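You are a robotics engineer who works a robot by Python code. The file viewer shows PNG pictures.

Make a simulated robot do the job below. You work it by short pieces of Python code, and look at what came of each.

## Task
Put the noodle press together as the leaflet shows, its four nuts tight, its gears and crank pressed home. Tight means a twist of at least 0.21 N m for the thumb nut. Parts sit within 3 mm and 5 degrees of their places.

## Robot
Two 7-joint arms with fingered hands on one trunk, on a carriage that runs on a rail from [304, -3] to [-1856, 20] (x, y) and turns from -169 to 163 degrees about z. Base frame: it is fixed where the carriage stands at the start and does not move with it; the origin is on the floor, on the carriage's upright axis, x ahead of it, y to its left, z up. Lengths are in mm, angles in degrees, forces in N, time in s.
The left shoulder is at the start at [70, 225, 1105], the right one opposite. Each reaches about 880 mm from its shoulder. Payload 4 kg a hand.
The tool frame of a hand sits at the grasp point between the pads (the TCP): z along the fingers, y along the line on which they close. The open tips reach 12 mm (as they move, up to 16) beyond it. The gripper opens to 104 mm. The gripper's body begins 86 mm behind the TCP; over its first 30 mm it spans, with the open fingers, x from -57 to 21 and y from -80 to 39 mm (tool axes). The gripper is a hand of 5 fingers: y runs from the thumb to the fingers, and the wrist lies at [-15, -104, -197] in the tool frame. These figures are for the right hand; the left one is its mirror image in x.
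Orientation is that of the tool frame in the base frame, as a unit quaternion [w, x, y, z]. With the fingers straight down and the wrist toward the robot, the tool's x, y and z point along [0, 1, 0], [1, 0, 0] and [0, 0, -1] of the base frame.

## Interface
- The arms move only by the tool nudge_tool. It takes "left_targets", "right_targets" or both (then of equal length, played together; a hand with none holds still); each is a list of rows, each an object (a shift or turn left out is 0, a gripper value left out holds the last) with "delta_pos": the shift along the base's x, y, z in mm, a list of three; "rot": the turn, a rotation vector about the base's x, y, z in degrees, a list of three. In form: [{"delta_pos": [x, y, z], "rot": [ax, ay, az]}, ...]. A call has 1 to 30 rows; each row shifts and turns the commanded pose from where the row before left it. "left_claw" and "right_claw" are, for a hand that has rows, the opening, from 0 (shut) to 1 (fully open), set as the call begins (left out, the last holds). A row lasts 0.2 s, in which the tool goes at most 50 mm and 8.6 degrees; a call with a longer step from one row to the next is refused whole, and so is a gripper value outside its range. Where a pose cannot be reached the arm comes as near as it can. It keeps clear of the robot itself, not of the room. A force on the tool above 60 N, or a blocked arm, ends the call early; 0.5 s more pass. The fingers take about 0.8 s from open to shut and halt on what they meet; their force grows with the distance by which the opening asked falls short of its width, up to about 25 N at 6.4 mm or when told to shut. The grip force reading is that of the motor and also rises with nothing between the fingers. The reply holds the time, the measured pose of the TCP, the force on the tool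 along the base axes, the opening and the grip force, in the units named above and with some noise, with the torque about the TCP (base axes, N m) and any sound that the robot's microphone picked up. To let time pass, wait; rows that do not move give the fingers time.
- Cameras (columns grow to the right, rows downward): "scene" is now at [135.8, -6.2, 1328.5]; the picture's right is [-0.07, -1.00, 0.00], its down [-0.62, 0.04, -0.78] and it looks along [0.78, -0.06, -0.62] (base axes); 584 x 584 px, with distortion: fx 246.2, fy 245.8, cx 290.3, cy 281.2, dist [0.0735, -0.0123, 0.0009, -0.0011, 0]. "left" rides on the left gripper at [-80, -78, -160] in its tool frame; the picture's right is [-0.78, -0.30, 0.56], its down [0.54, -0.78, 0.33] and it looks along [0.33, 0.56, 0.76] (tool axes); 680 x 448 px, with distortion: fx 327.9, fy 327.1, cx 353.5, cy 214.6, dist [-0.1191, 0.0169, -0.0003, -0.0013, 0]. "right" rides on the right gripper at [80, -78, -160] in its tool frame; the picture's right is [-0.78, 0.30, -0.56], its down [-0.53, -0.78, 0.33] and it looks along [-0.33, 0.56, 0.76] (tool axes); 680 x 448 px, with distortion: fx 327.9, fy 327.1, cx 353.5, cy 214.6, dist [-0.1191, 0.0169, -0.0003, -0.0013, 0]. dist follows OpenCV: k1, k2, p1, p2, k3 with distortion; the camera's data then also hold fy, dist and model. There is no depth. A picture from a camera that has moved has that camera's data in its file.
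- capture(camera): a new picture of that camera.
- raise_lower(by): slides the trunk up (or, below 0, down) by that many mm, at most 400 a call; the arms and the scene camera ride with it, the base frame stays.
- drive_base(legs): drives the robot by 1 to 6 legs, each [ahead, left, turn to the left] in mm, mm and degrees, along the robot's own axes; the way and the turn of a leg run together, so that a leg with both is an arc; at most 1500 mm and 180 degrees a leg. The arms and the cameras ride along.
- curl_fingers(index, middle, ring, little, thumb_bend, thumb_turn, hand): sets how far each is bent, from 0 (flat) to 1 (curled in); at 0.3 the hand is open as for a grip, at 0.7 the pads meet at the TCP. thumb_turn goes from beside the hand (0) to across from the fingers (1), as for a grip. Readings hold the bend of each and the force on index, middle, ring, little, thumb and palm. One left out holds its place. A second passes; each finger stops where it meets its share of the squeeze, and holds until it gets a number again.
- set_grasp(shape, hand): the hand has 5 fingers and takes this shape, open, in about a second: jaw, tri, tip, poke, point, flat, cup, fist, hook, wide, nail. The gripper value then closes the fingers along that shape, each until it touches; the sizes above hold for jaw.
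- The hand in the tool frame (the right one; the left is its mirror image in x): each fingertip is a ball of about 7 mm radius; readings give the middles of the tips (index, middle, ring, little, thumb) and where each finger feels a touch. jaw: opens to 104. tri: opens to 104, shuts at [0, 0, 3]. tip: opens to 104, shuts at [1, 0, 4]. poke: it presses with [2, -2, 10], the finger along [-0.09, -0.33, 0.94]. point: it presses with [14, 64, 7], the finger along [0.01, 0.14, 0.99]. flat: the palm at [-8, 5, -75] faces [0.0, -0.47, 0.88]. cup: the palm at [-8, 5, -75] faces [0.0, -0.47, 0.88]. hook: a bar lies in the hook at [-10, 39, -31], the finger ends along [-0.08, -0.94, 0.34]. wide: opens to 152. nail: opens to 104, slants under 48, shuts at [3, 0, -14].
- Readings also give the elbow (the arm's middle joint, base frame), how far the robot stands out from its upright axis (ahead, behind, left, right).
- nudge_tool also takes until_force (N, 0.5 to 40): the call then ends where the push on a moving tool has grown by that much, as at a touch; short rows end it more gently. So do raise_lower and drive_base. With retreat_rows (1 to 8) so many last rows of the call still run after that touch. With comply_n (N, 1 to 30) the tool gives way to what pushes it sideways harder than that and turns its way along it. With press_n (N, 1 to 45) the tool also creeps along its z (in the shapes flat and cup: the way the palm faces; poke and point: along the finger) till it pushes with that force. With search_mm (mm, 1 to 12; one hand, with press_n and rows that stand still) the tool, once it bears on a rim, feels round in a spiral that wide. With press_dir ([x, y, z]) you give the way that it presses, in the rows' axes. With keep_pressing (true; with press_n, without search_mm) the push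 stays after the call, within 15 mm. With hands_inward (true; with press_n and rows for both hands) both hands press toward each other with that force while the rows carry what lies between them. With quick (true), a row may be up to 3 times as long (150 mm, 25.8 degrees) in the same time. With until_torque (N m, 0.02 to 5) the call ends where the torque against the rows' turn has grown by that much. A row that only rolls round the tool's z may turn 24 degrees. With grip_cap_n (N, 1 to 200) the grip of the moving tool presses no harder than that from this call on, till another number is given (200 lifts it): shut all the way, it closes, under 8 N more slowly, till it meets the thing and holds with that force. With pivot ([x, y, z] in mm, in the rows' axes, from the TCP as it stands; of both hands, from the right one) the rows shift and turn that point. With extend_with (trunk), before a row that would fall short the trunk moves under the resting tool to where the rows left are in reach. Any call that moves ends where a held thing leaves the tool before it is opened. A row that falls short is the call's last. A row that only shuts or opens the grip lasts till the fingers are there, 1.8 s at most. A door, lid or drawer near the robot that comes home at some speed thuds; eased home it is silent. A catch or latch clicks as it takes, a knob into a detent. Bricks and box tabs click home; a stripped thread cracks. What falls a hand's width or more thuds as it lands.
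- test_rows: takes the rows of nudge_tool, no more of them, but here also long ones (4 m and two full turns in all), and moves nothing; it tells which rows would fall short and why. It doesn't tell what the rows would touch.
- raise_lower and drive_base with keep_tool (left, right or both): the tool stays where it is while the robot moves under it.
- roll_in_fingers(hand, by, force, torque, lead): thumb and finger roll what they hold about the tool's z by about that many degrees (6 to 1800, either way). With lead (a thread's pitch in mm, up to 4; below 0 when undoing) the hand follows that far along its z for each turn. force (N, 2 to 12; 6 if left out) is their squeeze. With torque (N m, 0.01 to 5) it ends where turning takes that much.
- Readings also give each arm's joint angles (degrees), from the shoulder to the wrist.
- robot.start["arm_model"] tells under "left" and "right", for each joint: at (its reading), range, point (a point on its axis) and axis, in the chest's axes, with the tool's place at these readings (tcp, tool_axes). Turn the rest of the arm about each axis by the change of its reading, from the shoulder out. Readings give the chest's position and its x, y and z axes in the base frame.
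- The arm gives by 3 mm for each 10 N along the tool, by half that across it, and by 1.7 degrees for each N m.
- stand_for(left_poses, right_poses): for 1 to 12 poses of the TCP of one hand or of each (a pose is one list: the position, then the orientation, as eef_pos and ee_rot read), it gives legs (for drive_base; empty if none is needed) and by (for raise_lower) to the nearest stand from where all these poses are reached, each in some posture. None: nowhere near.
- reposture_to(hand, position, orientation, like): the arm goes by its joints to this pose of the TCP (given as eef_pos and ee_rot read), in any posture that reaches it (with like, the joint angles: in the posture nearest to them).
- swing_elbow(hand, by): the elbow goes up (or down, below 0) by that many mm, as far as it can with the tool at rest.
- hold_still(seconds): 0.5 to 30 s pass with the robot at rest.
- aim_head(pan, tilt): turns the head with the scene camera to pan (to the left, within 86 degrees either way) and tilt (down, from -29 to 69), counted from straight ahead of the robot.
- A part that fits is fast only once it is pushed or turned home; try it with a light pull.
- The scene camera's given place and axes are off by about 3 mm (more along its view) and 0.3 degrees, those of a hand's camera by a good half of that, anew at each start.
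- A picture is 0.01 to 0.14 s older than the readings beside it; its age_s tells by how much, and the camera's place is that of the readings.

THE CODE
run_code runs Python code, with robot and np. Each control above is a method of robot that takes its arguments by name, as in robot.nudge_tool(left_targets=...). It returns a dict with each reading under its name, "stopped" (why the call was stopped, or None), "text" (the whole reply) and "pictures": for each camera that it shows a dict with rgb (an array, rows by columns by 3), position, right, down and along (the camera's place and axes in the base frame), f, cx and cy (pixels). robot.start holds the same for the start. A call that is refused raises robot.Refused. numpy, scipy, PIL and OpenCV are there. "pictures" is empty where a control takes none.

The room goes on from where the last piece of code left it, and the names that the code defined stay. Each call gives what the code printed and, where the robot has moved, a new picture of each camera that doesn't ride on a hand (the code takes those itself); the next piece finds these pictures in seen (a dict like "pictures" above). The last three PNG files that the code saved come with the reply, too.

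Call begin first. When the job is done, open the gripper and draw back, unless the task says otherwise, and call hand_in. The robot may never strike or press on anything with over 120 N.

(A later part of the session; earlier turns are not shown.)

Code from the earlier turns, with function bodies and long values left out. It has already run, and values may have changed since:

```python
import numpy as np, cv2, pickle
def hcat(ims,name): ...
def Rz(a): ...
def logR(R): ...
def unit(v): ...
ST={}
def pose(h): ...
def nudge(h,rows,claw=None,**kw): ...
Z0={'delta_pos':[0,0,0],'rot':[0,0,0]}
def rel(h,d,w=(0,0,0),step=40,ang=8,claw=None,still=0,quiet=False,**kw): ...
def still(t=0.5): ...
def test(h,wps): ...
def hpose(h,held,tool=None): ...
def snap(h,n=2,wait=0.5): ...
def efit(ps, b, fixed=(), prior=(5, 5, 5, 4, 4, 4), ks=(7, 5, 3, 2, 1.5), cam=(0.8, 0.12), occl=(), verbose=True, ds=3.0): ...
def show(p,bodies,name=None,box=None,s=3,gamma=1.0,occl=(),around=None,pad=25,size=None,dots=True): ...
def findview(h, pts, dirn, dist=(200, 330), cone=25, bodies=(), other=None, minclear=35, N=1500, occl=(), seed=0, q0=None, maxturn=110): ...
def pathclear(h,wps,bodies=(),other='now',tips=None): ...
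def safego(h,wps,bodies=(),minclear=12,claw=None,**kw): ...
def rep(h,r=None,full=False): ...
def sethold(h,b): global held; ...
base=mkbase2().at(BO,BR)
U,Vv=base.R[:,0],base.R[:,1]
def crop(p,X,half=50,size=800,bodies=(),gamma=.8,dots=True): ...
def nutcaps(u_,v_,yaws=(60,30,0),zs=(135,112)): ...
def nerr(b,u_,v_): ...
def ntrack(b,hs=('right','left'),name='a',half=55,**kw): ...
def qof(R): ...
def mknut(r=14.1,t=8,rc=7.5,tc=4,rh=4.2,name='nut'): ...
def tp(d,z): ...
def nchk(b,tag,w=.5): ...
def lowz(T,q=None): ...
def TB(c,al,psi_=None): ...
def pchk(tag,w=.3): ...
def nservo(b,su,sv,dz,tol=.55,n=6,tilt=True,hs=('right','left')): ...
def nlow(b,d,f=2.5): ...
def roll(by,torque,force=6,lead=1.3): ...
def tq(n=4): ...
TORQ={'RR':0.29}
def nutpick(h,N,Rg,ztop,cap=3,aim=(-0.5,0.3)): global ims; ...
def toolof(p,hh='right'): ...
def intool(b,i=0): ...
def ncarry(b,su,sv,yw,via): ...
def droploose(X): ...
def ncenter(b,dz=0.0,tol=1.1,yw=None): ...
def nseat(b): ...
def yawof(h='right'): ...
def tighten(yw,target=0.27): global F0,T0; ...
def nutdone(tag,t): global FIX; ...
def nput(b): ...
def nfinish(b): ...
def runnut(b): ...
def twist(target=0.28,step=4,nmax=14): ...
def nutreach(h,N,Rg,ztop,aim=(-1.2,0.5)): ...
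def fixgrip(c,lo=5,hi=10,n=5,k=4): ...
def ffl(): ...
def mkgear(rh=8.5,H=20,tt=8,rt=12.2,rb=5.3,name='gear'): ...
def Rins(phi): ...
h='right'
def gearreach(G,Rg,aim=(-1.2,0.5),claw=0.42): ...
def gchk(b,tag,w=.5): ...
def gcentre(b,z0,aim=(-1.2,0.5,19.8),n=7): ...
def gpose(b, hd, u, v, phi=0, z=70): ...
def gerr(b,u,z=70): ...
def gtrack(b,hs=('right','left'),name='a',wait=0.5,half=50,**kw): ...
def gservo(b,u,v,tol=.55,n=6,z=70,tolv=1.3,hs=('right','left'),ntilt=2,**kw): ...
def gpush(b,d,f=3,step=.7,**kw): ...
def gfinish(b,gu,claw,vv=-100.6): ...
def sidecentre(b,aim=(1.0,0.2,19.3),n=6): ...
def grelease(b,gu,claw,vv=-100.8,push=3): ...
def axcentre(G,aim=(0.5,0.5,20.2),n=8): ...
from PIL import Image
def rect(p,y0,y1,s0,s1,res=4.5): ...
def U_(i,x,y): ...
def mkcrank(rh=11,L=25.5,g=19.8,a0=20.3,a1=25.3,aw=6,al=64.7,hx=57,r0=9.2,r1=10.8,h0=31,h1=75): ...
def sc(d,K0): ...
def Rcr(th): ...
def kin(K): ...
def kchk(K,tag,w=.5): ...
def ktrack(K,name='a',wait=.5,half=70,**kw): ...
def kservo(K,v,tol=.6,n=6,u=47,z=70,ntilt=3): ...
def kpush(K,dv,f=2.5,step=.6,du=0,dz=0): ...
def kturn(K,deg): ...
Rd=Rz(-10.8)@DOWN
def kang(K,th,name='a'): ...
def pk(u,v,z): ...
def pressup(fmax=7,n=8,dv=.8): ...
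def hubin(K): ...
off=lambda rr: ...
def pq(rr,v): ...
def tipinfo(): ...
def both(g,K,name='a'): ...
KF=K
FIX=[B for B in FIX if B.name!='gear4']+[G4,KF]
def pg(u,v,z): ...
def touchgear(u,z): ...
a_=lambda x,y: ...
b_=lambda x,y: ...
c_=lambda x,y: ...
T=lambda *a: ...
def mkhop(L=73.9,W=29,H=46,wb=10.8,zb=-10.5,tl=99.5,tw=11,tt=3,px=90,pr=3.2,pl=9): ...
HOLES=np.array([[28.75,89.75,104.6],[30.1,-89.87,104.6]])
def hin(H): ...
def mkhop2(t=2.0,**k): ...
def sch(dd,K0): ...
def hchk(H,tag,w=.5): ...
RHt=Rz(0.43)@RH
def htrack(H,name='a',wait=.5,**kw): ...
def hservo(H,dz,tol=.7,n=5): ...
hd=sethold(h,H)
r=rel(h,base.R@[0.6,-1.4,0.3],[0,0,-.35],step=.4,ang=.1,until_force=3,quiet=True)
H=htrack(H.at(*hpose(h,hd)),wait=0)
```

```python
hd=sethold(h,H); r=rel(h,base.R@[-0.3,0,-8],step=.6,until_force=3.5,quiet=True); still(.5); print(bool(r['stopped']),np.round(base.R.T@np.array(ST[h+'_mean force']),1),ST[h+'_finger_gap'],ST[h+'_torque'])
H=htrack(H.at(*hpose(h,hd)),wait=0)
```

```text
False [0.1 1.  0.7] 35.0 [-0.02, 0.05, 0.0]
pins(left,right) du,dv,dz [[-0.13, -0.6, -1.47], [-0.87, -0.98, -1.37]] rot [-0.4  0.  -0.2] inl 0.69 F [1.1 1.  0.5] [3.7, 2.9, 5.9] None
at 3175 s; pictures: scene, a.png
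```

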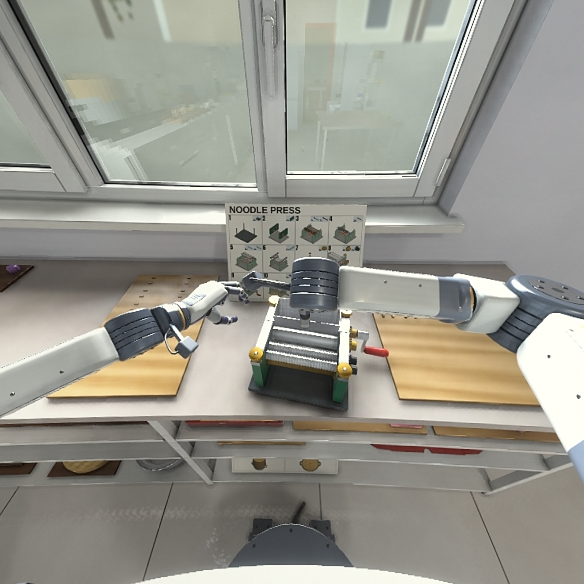

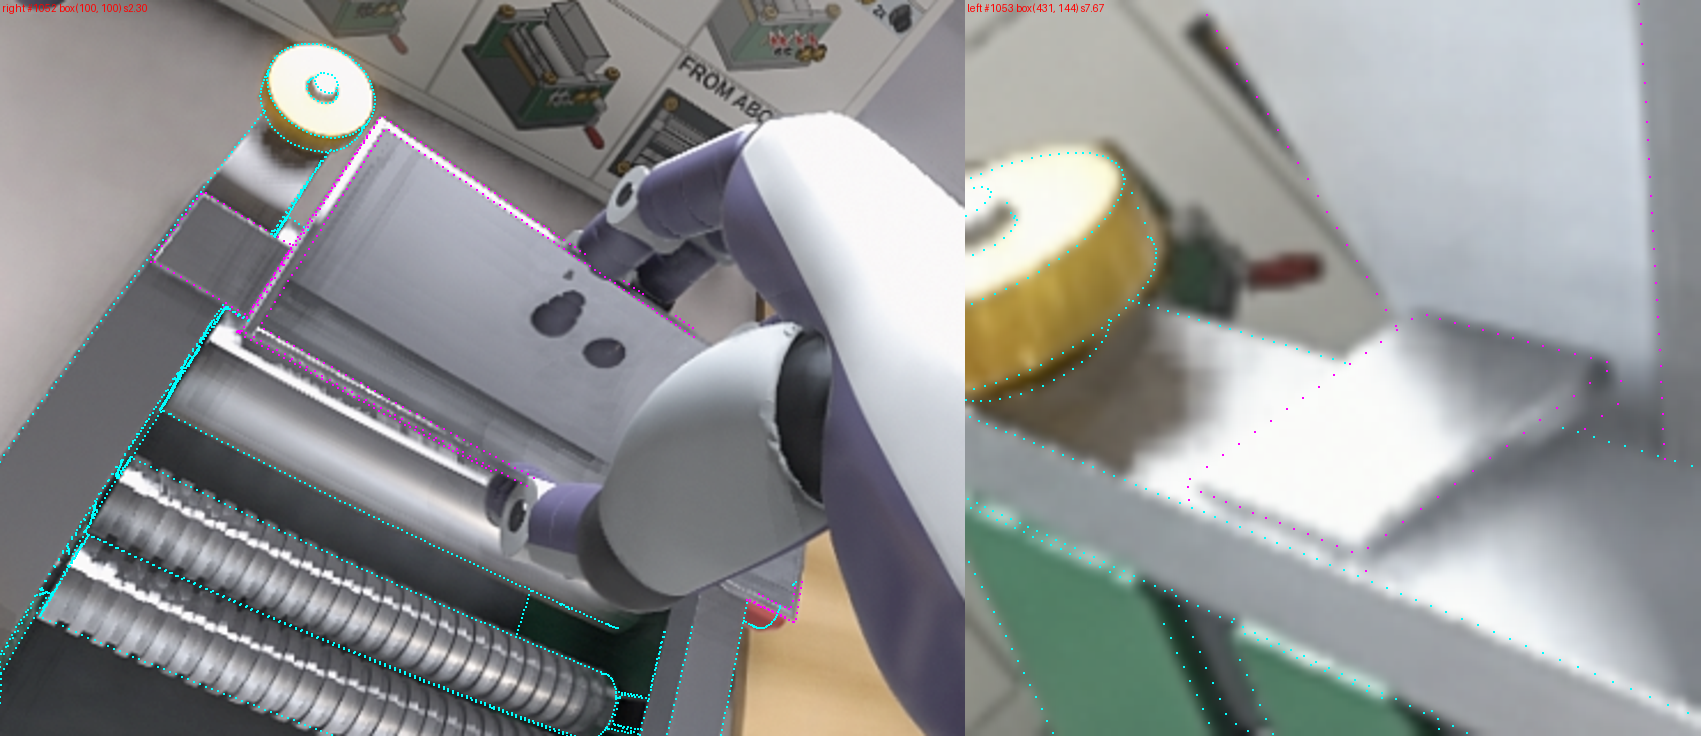

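```python
r=rel(h,[0,0,-2],step=.5,until_force=4,quiet=True); still(.5); print(bool(r['stopped']),np.round(base.R.T@np.array(ST[h+'_mean force']),1),ST.pop('heard',None))
r=nudge(h,[Z0]*3,claw=0.5); rep(h,r)
r=nudge(h,[Z0]*4,claw=0.78); rep(h,r)
H=htrack(H); print(ST['right_fingertips'])
```

```text
False [0.2 1.1 2. ] None
r P[772.2, -37.2, 887.6] F[0.3, 0.3, -0.4] T[-0.01, 0.04, -0.02] gap 51.5 ff[0.0, 0.0, 0.0, 0.0, 0.1]
r P[772.2, -37.2, 887.6] F[0.3, -0.5, 0.0] T[-0.01, -0.02, 0.0] gap 80.2 ff[0.0, 0.0, 0.0, 0.0, 0.0]
pins(left,right) du,dv,dz [[0.39, -0.94, -1.84], [-1.5, -1.32, -0.9]] rot [ 0.   0.3 -0.6] inl 0.69 F [-0.4  0.   0.3] [0.0, 0.0, 0.0] None
[[9.2, 47.8, 4.3], [-8.9, 46.7, 4.3], [-24.5, -6.7, -55.3], [-35.7, -8.1, -62.8], [-0.1, -49.0, 3.2]]
at 3180 s; pictures: scene, a.png
```

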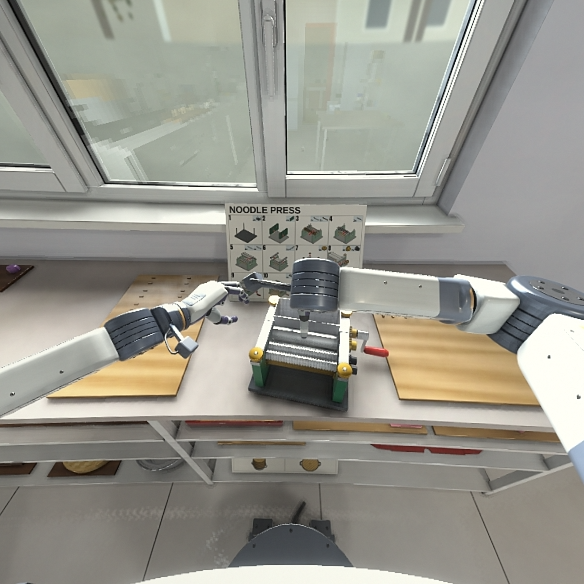

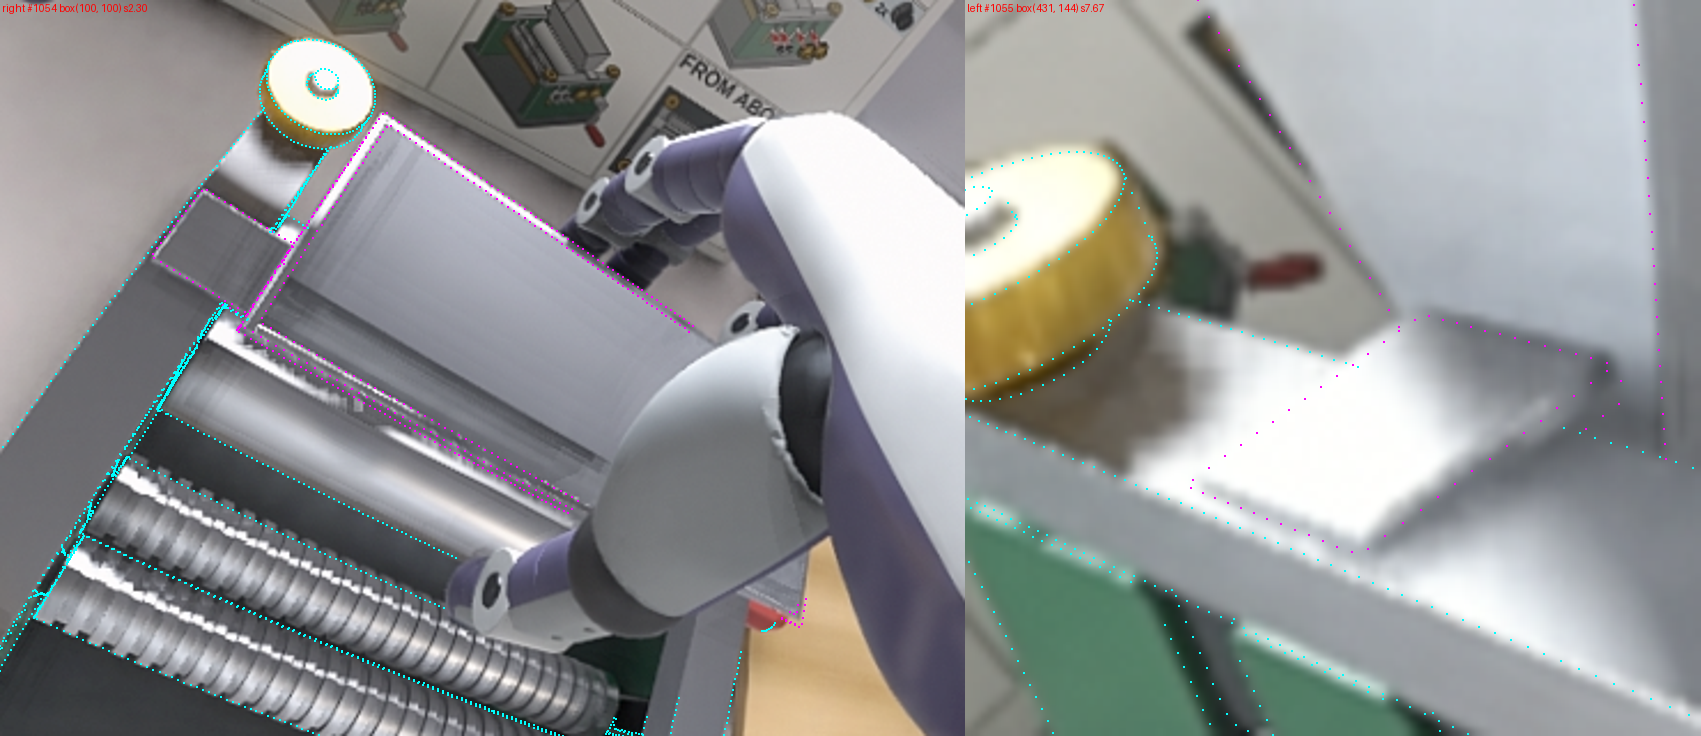

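```python
HF=H; HF.name='hopper'; FIX=FIX+[HF]
r=rel(h,[0,0,48],step=6,until_force=3); print(ST['right_joint angles'])
r=safego(h,[(base.W([[20,-200,185]])[0],Rd)],FIX,minclear=12)
pts=base.W([[30,-90,106],[-49,-110,70],[47,-200,15],[30,-74,150],[78,-90,117]])
o=findview(h,pts,base.R@unit(np.array([-.45,-.8,.4])),dist=(230,300),cone=12,bodies=FIX,other=None,minclear=35,N=1500,seed=1,maxturn=150)
wps=[(base.W([[20,-280,170]])[0],Rd),(o[0]-Vv*40+[0,0,30],o[1]),o]
pathclear(h,wps,FIX); t=test(h,wps); print((t['text'] if isinstance(t,dict) else t)[:100])
```

```text
r P[773.1, -37.5, 935.1] F[-0.4, 0.3, 0.0] T[0.0, -0.01, 0.0] gap 80.2 ff[0.0, 0.0, 0.0, 0.1, 0.1]
[84.8, 24.8, -81.9, 117.1, 50.5, -103.2, 95.9]
path {'hopper': 26.0, 'base': 47.0, 'nutRR': 49.3} ikerr 0.0 q [ 83.  64. -77. 137.  57. -92.  81.]
view [ 751. -279.  820.] rot [ 35. -25.  10.] cam [ 604. -312.  944.] q [ 57.  86. -96. 118.  97.  15.   7.] {'room': 44.9, 'crank': 45.0}
path {'room': 44.9, 'crank': 45.0} ikerr 0.1 q [  80.   85. -120.  118.   97.   17.    7.]
every row is in reach
right fingertips at the last pose, as now bent (base frame): [[792.0, -268.0,
at 3185 s; pictures: scene
```

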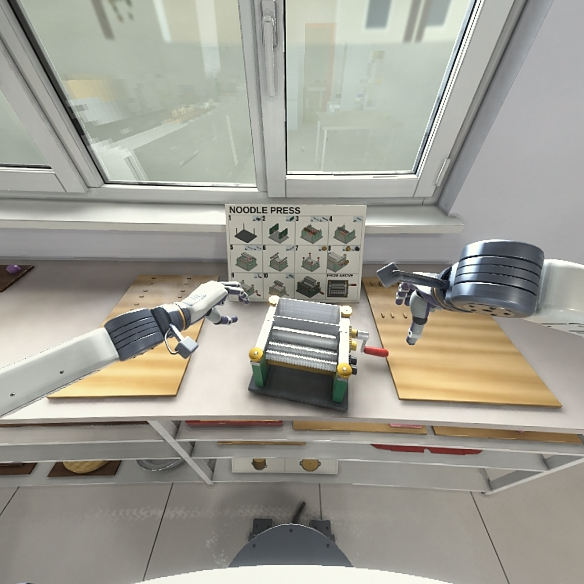

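```python
pa=snap(h,3)
r=safego(h,[(base.W([[10,-300,150]])[0],Rd),(base.W([[-90,-255,95]])[0],Rz(-8)@Rins(0))],FIX,minclear=20); pb=snap(h,3); pl=snap('left',3,0)
H2,qs=efit([pa,pb,pl],HF,[B for B in FIX if B.name!='hopper'],prior=(1.5,1.5,1.5,1,1,1),verbose=False); print(np.round(base.L(H2.W([[90,0,0],[-90,0,0]]))-HOLES,2),np.round(logR(RHt.T@H2.R),1))
K2,q2=efit([pa,pb],KF,[B for B in FIX if B.name!='crank'],prior=(1,1,1.5,1,1,3),verbose=False); x=base.R.T@K2.R[:,0]; print(np.round(base.L([K2.O]),2),'arm',np.degrees(np.arctan2(-x[2],x[0])),ST.pop('heard',None))
hcat([show(pa,[],box=(0,60,420,448),s=2.3,gamma=.8),crop(pb,base.W([[10,-110,80]])[0],125,892,[],gamma=.7)],'a')
hcat([crop(pb,base.W([[30,-92,106]])[0],30,700,[],gamma=.8),crop(pl,base.W([[0,60,90]])[0],170,700,[],gamma=.9)],'b')
```

```text
path {'room': 42.8} ikerr 0.0 q [  69.  103. -106.  127.  139.  -35.   87.]
[[-0.41 -0.36 -0.98]
 [-0.95 -0.73 -0.68]] [-0.   0.1 -0.2]
[[  46.43 -123.49   70.72]] arm 88.99340270878515 None
at 3190 s; pictures: scene, a.png, b.png
```

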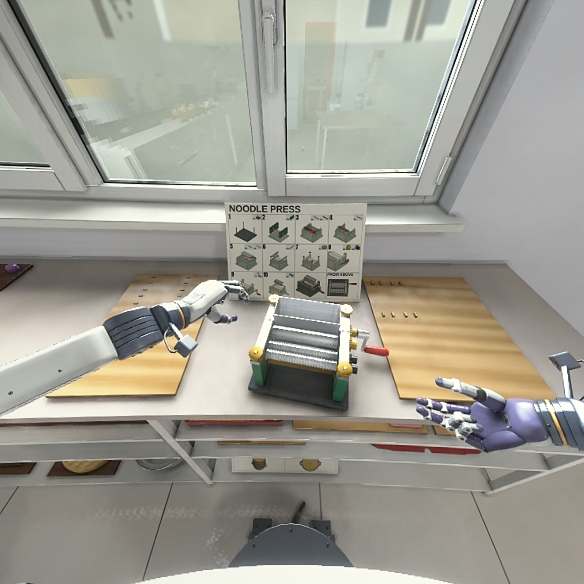

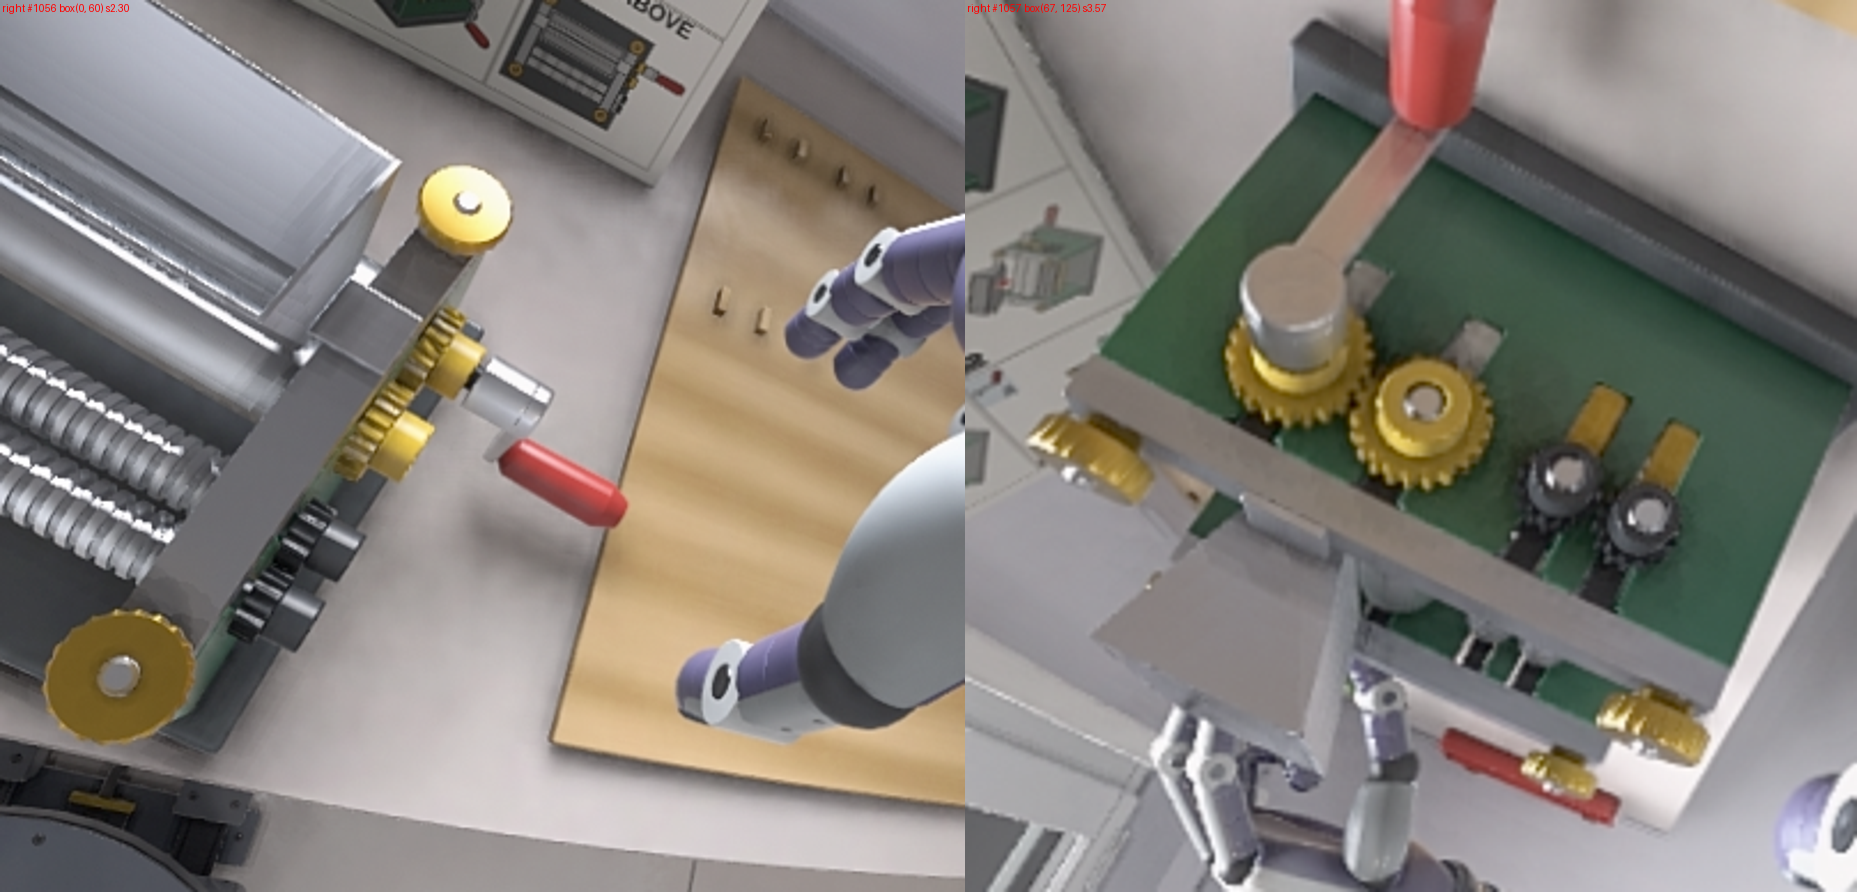

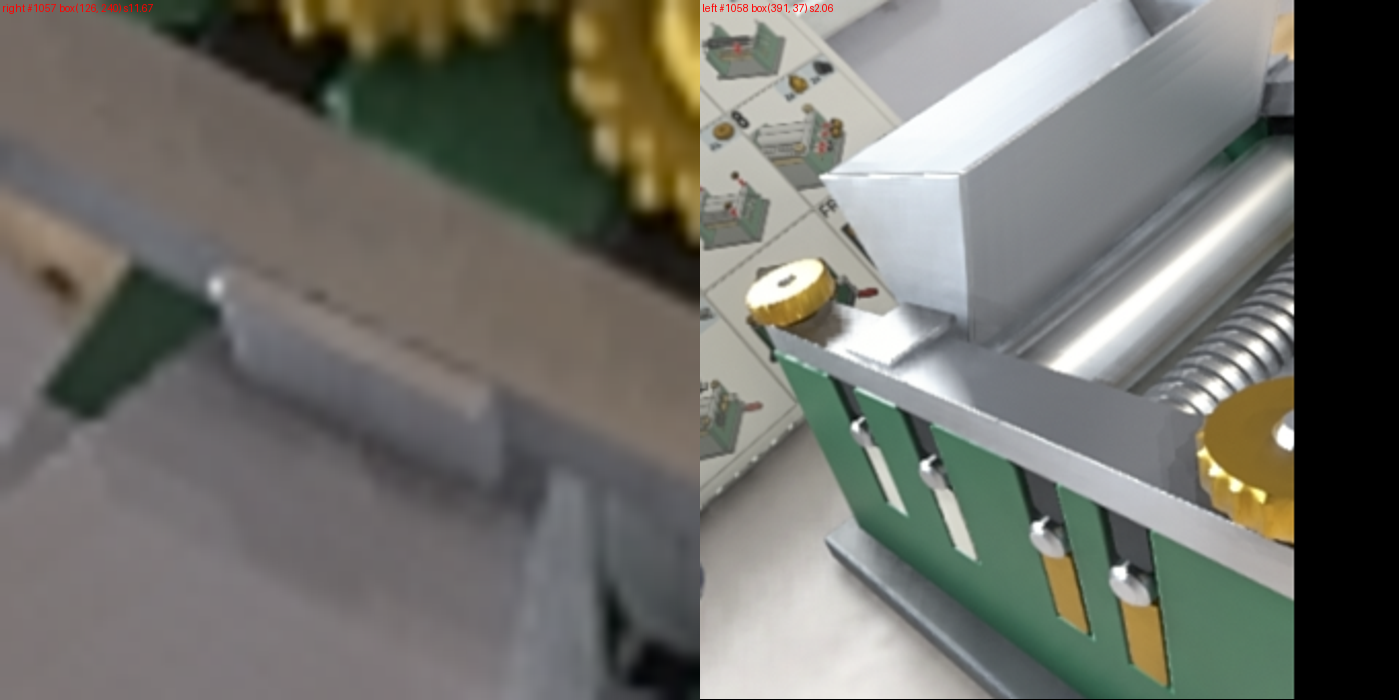

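```python
Pl,Rl=pose('left'); Pr,Rr=pose('right')
r=safego('left',[(Pl+[-20,90,30],Rl),(Pl+[-110,230,70],Rl)],FIX,minclear=25)
r=safego('right',[(Pr+[20,-110,80],Rr)],FIX,minclear=25)
nudge('left',[Z0]*4,claw=1.0,grip_cap_n=200); nudge('right',[Z0]*4,claw=1.0,grip_cap_n=200)
still(3)
print(pose('left')[0],pose('right')[0],ST['left_finger_gap'],ST['right_finger_gap'],ST.get('heard'),TORQ)
ps=robot.capture(camera='scene')['pictures']['scene']
Image.fromarray(np.asarray(ps['rgb']).astype(np.uint8)).crop((20,190,584,470)).resize((1692,840),Image.LANCZOS).save('a.png')
```

```text
path {} ikerr 0.4 q [ 84. 108. -99. 121. 161. -24. -74.]
path {'room': 58.0} ikerr 0.0 q [ 74. 109. -92. 113. 145. -61.  89.]
[702.3 357.8 937.7] [ 629.3 -373.8  932.5] 97.0 98.1 None {'RR': 0.29, 'FR': np.float64(0.28375), 'RL': np.float64(0.27874999999999994), 'FL': np.float64(0.28875000000000006)}
at 3212 s; pictures: scene, a.png
```

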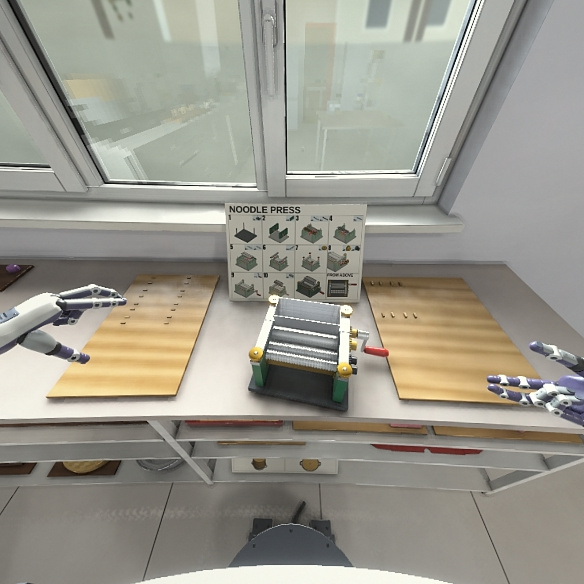

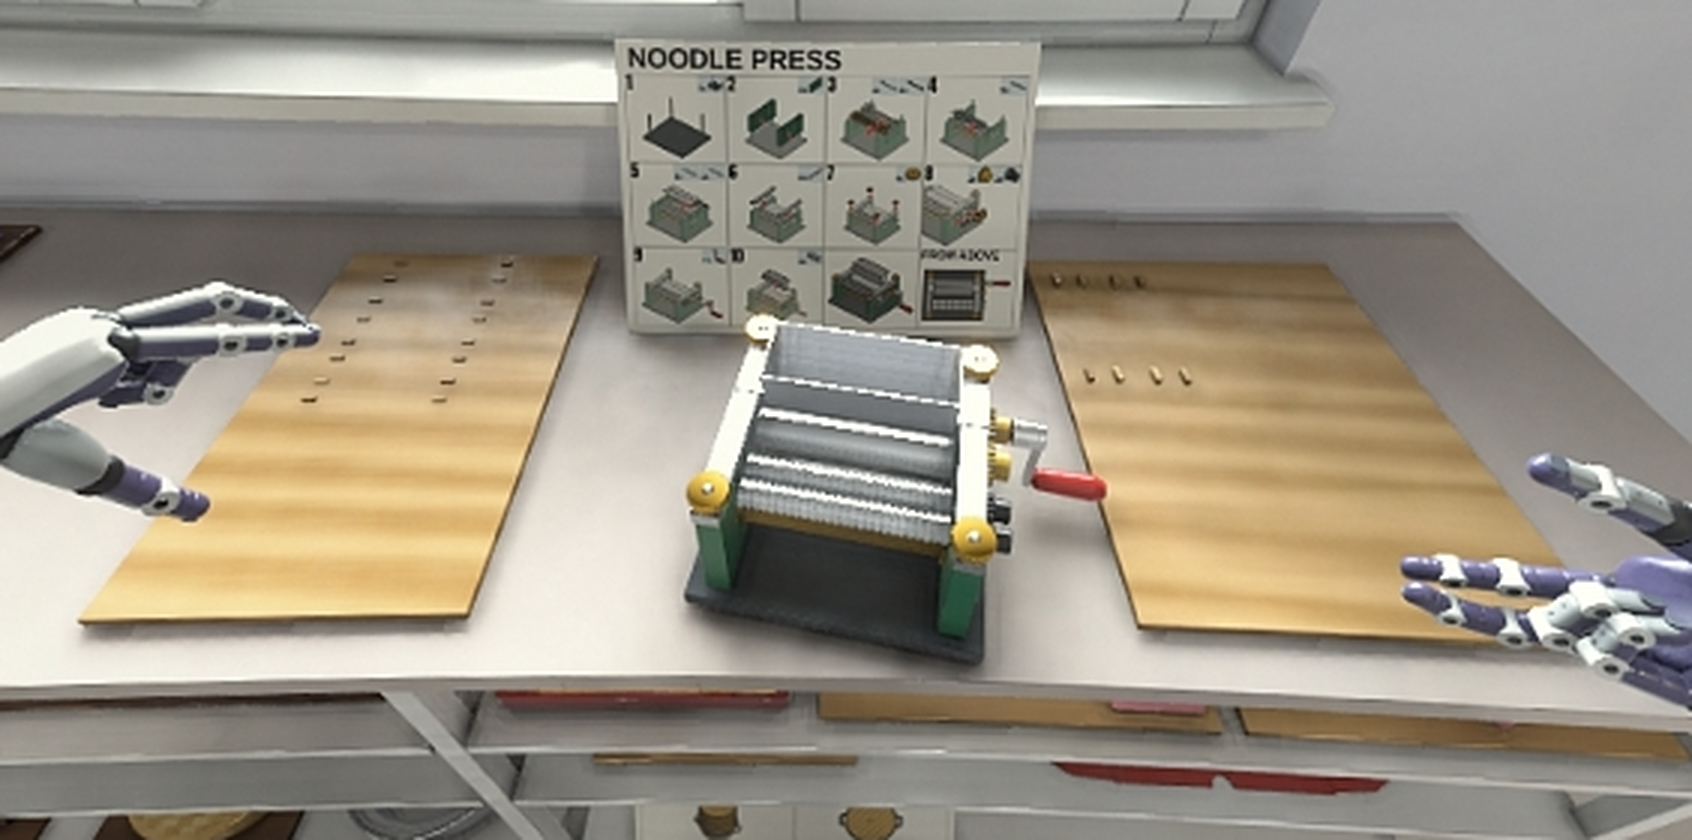

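Request:
hand_in()

```text
Handed in.
```

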